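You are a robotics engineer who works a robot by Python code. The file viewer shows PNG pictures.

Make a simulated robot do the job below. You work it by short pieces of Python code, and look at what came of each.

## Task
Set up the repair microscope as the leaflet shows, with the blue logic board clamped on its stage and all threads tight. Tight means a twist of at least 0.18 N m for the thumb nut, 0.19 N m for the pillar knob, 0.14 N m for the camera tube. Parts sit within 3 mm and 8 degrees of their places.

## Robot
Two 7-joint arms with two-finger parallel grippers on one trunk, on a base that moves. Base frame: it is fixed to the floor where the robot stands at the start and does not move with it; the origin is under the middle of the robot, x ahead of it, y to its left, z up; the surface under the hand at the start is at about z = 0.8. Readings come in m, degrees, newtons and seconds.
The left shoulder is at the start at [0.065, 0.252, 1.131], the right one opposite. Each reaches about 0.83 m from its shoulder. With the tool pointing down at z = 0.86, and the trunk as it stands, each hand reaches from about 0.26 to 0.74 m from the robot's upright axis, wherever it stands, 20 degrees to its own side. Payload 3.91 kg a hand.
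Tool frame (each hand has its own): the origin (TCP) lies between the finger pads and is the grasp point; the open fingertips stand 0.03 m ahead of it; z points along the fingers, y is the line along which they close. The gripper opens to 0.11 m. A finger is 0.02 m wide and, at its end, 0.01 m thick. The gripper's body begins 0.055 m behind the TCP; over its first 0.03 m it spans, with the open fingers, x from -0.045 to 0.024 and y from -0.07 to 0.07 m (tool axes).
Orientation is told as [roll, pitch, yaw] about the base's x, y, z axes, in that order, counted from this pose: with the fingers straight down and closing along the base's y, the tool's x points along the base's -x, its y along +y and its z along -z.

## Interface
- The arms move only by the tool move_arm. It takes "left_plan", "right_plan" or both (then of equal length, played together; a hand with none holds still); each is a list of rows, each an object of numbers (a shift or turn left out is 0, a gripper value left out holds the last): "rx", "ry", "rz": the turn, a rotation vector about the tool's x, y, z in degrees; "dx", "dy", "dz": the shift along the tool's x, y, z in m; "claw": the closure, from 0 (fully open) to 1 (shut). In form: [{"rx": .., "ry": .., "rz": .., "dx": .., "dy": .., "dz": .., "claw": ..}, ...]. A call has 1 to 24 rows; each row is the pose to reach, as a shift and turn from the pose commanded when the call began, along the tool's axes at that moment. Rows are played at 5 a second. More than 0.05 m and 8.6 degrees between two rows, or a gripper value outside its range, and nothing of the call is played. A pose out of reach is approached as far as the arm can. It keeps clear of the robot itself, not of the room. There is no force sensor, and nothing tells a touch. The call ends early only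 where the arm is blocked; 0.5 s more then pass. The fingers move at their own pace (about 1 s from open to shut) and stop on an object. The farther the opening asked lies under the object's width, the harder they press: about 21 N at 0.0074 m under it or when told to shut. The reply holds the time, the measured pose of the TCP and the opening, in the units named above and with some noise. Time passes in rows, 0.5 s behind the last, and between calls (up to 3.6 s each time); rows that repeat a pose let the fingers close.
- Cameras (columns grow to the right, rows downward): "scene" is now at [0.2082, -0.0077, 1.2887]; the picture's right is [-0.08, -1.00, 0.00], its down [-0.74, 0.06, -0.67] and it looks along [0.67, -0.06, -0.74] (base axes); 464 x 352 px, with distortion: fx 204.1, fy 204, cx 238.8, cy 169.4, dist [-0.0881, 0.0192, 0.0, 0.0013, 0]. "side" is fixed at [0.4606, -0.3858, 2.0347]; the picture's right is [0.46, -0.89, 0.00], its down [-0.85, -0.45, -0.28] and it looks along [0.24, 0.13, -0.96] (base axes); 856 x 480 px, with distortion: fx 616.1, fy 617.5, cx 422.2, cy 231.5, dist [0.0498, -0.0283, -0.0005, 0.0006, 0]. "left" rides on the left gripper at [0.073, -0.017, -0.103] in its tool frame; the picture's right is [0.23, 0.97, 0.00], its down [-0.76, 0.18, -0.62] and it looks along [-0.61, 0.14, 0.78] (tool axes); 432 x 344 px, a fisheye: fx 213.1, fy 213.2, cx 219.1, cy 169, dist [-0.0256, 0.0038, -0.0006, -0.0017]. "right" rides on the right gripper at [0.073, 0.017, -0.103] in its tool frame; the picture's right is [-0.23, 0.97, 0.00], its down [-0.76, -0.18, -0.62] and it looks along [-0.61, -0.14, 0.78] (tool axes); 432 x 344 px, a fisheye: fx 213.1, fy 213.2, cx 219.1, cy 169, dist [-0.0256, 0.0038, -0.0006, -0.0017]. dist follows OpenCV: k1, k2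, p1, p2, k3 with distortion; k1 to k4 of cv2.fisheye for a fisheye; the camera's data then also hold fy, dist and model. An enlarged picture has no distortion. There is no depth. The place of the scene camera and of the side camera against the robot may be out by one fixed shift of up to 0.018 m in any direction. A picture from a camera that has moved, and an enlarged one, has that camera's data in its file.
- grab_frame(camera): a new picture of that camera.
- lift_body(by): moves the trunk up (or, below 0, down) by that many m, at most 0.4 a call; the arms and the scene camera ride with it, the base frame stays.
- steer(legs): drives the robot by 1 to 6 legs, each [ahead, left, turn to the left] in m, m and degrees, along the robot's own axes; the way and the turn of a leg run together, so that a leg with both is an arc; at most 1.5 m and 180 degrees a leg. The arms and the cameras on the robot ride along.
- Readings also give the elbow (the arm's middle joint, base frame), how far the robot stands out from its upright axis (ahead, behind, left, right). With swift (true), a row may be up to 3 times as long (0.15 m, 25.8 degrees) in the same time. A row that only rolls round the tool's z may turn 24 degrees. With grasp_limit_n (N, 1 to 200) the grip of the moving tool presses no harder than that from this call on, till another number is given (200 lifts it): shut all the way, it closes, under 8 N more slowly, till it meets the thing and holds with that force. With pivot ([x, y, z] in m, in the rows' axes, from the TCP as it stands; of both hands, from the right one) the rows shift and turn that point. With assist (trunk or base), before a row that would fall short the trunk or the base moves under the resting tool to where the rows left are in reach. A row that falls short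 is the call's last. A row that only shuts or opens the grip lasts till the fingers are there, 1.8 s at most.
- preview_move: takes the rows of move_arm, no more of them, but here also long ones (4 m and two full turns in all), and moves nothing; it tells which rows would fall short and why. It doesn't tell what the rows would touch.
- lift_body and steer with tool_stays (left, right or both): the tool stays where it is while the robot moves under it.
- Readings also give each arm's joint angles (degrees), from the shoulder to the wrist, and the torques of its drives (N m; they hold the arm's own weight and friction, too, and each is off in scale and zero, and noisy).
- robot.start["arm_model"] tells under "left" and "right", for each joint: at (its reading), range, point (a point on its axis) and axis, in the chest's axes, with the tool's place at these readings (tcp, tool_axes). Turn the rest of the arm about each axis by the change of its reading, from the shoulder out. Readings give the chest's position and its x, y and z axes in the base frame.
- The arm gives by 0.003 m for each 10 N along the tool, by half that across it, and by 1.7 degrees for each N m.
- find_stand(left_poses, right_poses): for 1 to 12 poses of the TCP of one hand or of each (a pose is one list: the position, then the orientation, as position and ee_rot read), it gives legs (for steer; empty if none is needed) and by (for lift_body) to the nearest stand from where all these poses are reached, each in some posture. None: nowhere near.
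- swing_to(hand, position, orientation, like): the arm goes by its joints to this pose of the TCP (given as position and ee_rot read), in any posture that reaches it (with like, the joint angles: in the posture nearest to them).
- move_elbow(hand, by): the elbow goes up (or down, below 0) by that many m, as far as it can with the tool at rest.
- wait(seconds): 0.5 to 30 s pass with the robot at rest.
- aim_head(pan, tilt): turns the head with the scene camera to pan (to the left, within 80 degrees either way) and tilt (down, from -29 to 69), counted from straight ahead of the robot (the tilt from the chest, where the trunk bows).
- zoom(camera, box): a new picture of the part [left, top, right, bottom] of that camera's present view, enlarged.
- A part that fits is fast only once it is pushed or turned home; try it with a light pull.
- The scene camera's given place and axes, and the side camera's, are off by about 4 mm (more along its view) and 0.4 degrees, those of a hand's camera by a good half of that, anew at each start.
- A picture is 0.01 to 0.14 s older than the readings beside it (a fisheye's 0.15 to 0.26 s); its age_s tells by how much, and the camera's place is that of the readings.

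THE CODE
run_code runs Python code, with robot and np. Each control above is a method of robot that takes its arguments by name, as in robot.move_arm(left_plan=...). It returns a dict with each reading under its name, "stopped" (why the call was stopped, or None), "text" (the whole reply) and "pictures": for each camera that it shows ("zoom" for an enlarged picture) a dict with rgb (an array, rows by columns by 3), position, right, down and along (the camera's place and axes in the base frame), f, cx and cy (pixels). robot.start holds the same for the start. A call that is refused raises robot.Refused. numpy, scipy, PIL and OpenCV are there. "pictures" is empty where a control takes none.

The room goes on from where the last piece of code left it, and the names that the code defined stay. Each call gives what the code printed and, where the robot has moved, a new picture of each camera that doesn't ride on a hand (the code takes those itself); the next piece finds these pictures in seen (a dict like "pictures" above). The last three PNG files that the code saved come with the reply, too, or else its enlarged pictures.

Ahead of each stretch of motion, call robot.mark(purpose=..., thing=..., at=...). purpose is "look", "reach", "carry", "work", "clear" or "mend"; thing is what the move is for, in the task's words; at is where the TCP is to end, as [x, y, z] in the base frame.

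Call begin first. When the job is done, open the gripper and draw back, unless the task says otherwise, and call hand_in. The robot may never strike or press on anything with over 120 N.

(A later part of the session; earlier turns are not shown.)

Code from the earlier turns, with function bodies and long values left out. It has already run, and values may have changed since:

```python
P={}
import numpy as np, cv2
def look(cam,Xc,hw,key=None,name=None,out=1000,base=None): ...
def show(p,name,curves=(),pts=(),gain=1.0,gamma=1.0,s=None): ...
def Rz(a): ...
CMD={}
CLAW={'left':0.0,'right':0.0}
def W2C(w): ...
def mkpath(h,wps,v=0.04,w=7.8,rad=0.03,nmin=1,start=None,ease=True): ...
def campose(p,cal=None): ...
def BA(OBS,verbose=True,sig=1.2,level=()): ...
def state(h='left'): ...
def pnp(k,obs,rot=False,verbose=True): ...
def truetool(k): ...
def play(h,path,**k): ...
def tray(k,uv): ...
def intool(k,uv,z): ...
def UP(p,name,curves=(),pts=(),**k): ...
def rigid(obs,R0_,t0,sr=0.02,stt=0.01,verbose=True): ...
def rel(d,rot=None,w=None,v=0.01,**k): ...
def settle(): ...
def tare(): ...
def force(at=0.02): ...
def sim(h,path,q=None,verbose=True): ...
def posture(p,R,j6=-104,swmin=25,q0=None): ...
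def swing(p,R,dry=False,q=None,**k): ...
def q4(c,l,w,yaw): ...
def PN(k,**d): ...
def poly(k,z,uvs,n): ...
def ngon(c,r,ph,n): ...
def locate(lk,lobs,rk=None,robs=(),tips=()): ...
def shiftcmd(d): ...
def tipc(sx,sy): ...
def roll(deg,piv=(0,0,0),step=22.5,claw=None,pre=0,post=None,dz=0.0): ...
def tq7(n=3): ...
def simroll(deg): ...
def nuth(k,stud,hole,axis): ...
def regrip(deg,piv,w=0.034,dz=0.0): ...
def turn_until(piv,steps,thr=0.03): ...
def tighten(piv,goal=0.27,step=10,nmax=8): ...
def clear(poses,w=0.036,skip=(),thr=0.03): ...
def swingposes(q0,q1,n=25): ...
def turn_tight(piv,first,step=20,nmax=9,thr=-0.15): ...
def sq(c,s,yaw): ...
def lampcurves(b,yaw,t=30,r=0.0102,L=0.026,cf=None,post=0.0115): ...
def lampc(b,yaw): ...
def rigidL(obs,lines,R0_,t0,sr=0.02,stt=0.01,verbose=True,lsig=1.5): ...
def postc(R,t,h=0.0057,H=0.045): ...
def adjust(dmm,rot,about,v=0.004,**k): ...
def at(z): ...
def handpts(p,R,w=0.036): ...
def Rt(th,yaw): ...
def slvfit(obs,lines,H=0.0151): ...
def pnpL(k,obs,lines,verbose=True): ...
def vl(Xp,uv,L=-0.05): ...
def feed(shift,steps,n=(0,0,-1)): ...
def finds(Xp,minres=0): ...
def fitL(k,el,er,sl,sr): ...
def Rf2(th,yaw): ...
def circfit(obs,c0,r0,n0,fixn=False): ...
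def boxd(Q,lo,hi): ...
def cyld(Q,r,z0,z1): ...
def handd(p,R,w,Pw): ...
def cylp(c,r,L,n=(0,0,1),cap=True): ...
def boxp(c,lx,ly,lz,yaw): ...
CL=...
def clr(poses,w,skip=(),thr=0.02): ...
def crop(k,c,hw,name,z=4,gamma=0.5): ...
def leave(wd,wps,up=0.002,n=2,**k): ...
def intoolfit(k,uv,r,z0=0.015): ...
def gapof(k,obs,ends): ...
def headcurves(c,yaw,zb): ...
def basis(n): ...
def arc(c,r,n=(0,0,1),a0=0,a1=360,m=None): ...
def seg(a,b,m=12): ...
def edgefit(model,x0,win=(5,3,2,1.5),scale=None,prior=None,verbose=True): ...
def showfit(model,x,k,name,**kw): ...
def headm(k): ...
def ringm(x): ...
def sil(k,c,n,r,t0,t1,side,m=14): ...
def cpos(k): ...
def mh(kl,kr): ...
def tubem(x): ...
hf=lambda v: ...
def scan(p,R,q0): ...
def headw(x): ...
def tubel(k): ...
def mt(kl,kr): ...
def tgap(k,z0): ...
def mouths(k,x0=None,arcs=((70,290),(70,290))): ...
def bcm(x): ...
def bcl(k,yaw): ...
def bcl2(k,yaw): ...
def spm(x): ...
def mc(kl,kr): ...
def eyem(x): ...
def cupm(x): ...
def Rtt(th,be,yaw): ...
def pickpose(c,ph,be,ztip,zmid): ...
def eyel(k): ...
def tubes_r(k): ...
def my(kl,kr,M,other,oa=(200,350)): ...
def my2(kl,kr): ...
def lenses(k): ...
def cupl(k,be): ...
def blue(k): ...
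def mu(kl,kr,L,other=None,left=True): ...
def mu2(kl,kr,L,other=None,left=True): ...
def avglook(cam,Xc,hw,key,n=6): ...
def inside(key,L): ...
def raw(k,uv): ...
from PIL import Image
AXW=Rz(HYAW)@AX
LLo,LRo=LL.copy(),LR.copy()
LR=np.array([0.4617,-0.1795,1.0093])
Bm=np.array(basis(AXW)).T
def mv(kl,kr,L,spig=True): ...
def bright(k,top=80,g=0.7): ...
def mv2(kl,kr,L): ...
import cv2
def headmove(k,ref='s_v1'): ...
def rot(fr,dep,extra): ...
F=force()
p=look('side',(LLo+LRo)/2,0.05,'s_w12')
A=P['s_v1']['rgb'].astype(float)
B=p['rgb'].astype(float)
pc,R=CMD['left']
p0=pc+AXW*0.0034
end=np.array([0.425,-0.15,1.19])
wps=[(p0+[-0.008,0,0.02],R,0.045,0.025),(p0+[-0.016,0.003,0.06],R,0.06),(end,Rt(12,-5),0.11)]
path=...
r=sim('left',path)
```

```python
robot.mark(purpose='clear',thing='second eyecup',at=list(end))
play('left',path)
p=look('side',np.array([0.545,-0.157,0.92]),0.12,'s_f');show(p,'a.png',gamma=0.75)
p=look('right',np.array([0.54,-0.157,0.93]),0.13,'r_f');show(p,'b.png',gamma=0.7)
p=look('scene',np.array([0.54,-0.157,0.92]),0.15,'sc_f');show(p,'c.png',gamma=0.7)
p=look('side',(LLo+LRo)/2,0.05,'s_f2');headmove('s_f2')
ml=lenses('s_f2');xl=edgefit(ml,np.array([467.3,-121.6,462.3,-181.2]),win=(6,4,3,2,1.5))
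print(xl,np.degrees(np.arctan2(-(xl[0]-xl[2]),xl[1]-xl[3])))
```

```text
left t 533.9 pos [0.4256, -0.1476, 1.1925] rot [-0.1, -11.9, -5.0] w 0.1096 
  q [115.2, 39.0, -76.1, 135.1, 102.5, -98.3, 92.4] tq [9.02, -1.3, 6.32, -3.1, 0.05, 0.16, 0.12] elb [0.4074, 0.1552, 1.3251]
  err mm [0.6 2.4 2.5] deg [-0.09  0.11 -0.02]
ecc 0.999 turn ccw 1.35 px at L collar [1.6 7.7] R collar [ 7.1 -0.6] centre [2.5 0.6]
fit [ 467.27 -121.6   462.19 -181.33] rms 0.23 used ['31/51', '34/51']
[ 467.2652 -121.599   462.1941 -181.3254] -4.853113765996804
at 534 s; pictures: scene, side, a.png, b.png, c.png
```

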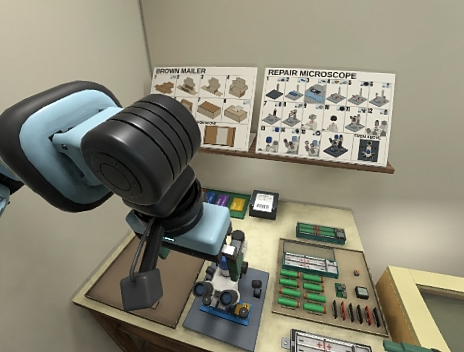

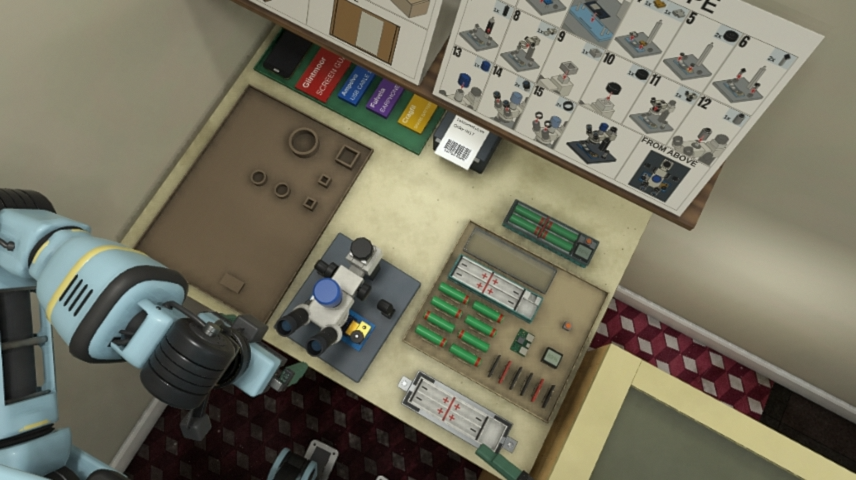

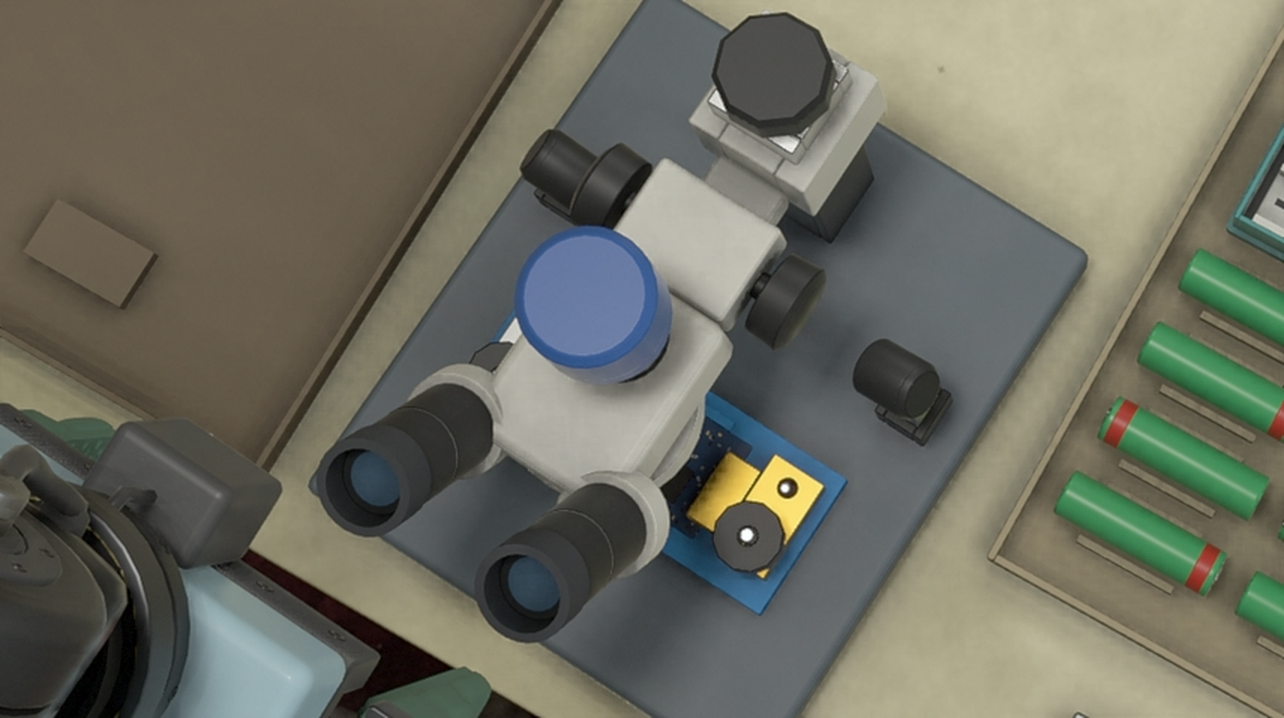

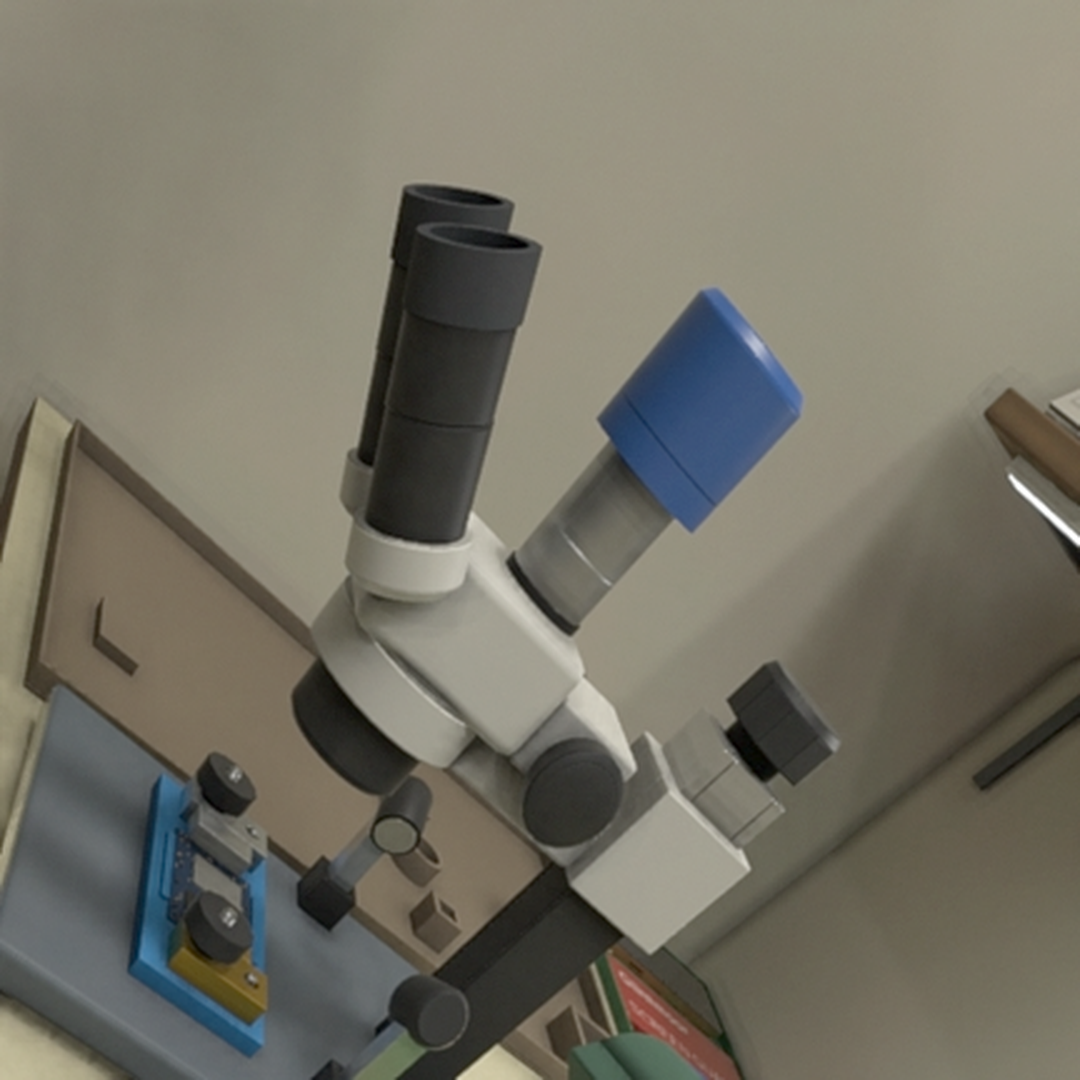

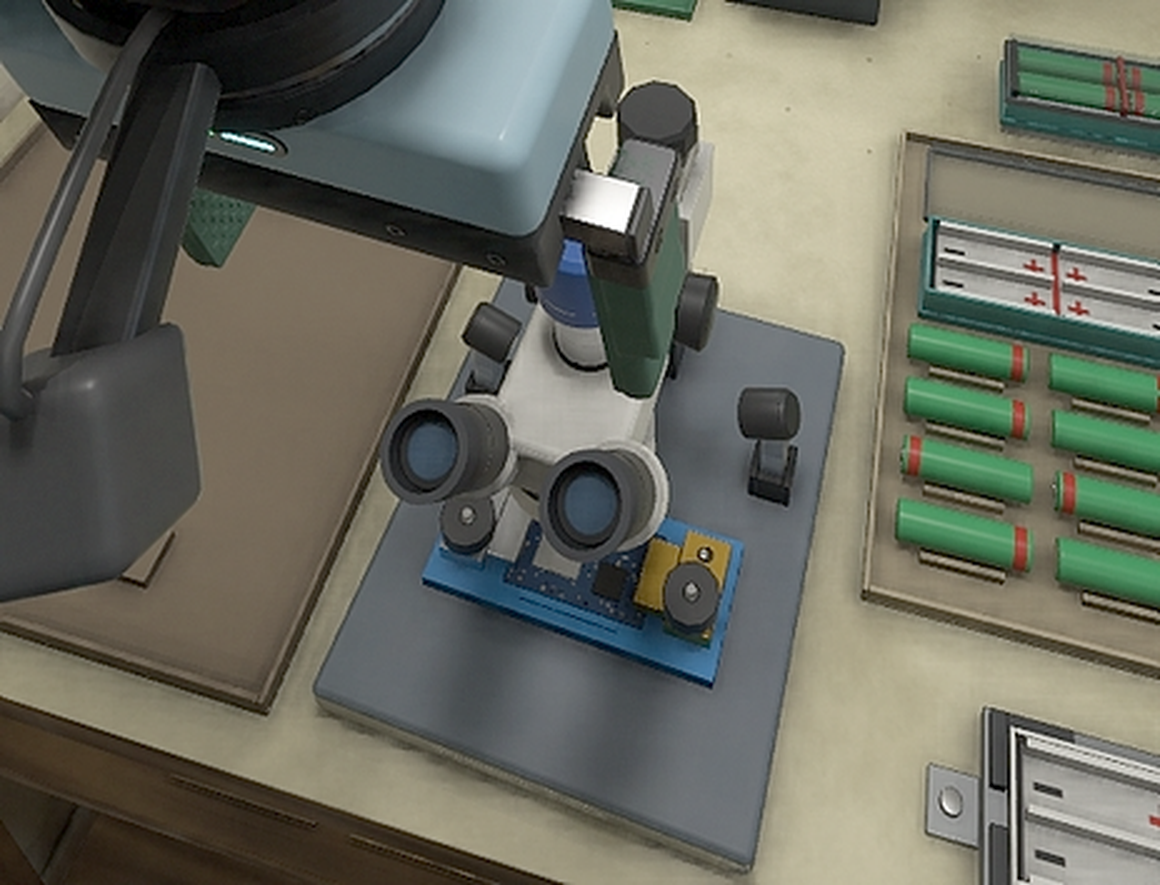

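```python
A=robot.start['pictures']['side']['rgb'].astype(float);B=robot.grab_frame(camera='side')['pictures']['side']['rgb'].astype(float)
Image.fromarray(np.dstack([A.mean(2),B.mean(2),B.mean(2)]).clip(0,255).astype(np.uint8)).resize((1712,960),Image.BICUBIC).save('a.png')
p=look('right',np.array([0.635,-0.165,0.97]),0.05,'r_f2');show(p,'b.png',gamma=0.7)
p=look('left',np.array([0.53,-0.157,0.92]),0.13,'l_f');show(p,'c.png',gamma=0.7)
```

```text
at 534 s; pictures: a.png, b.png, c.png
```

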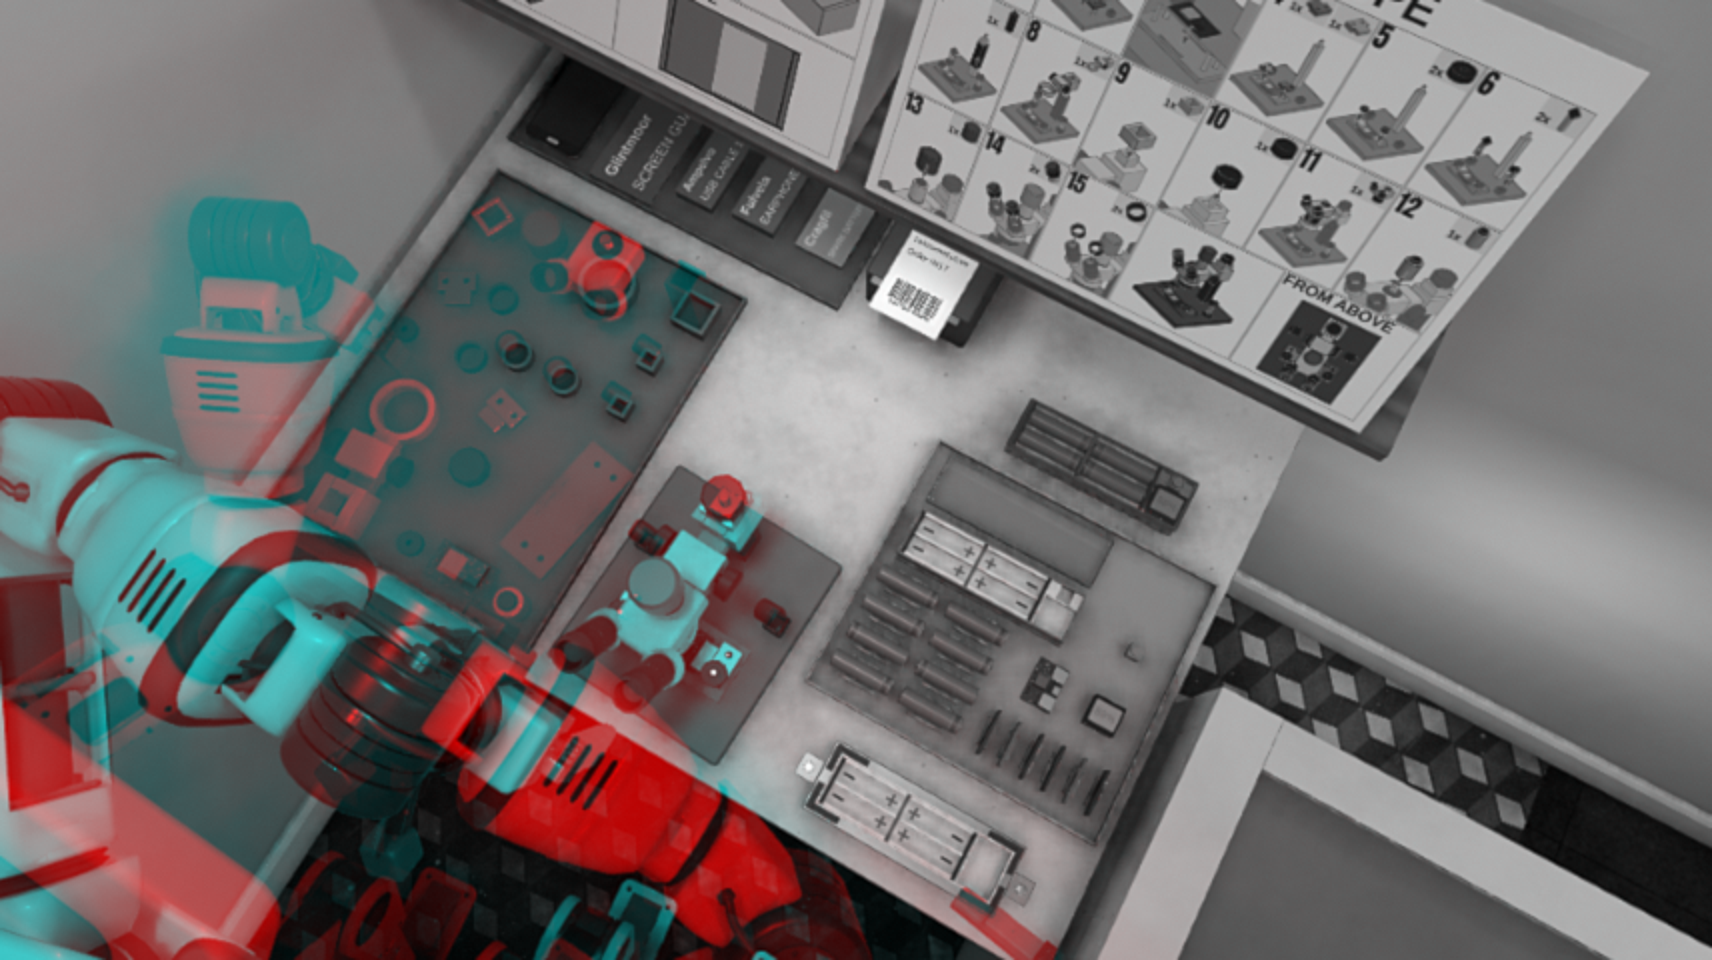

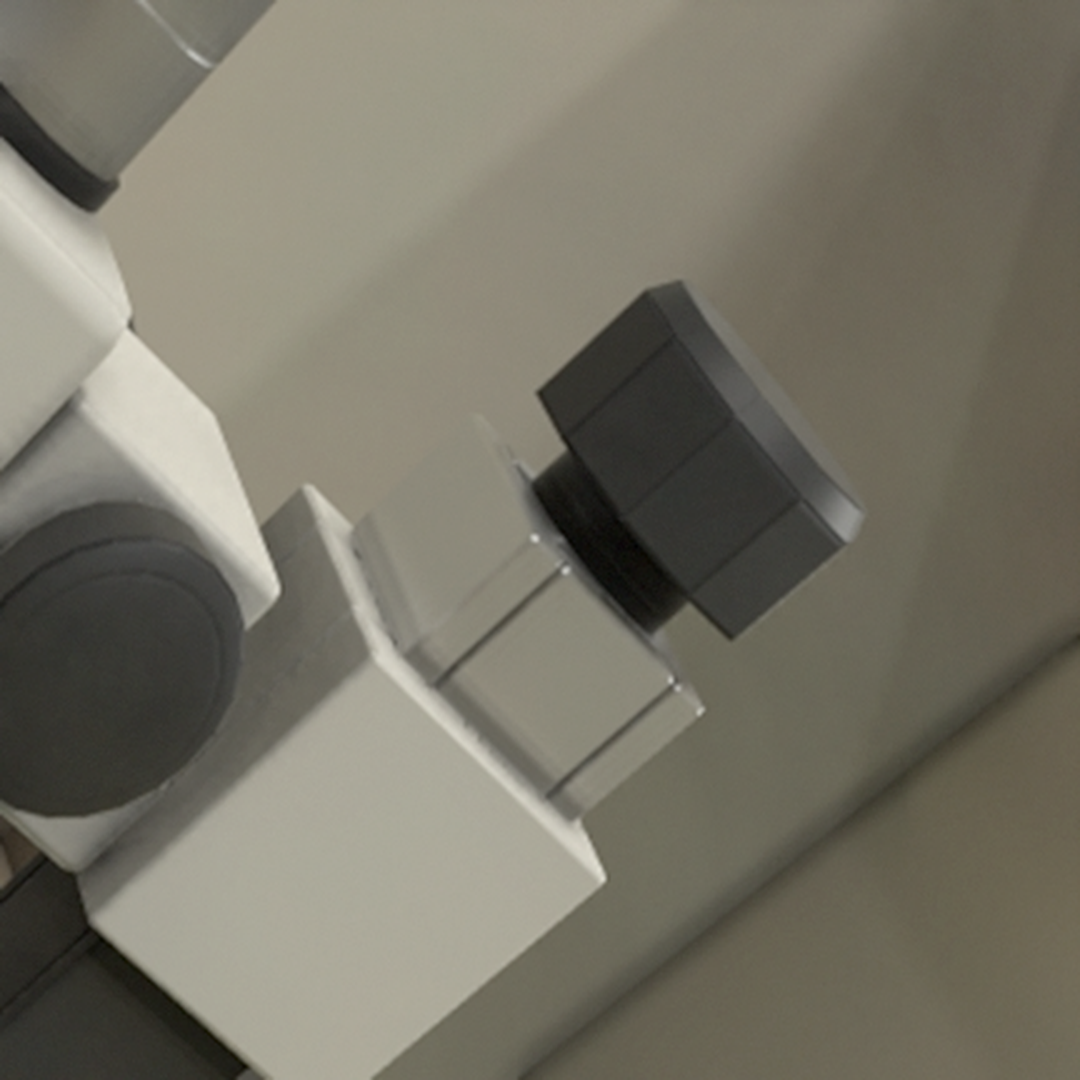

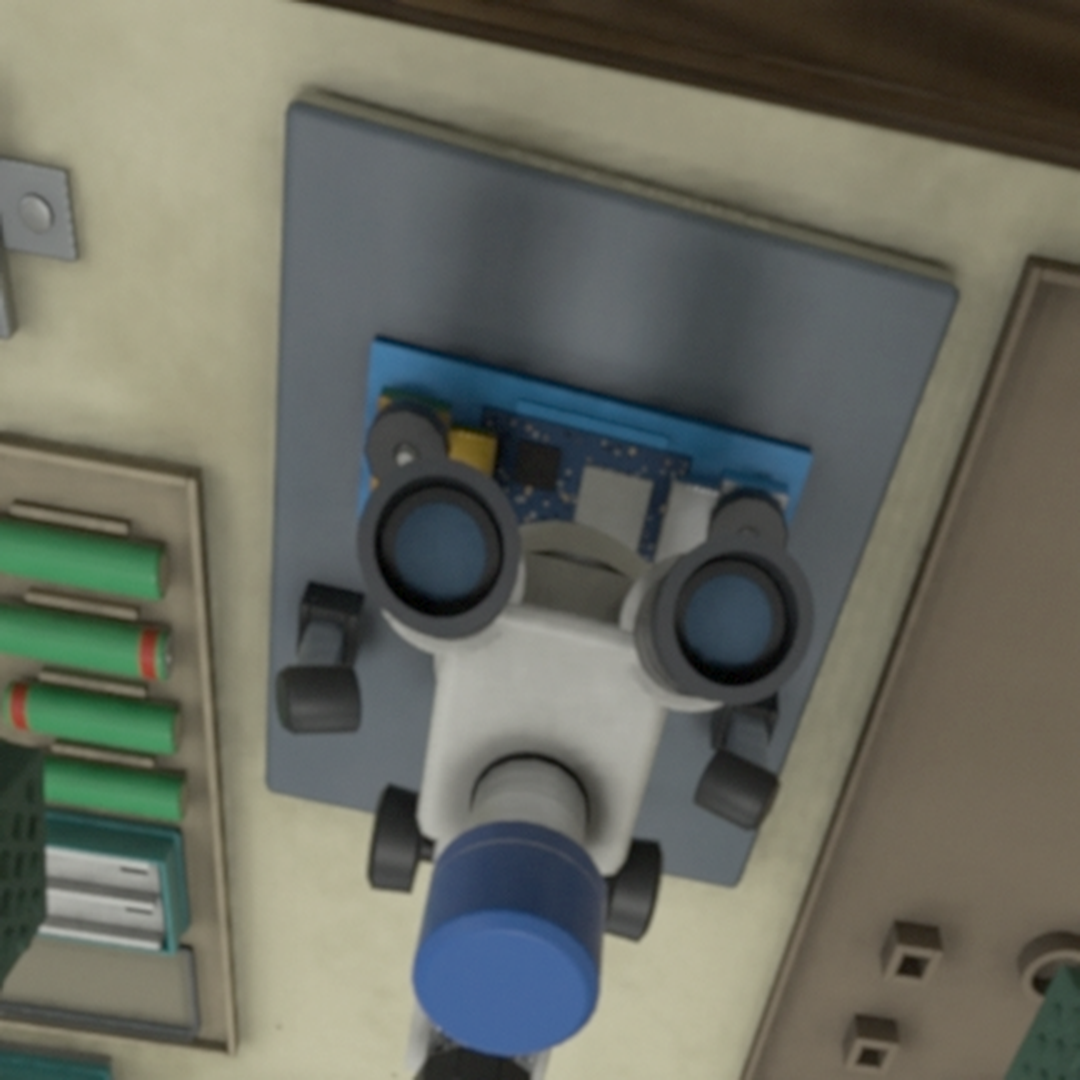

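Request:
hand_in()

```text
Handed in.
```

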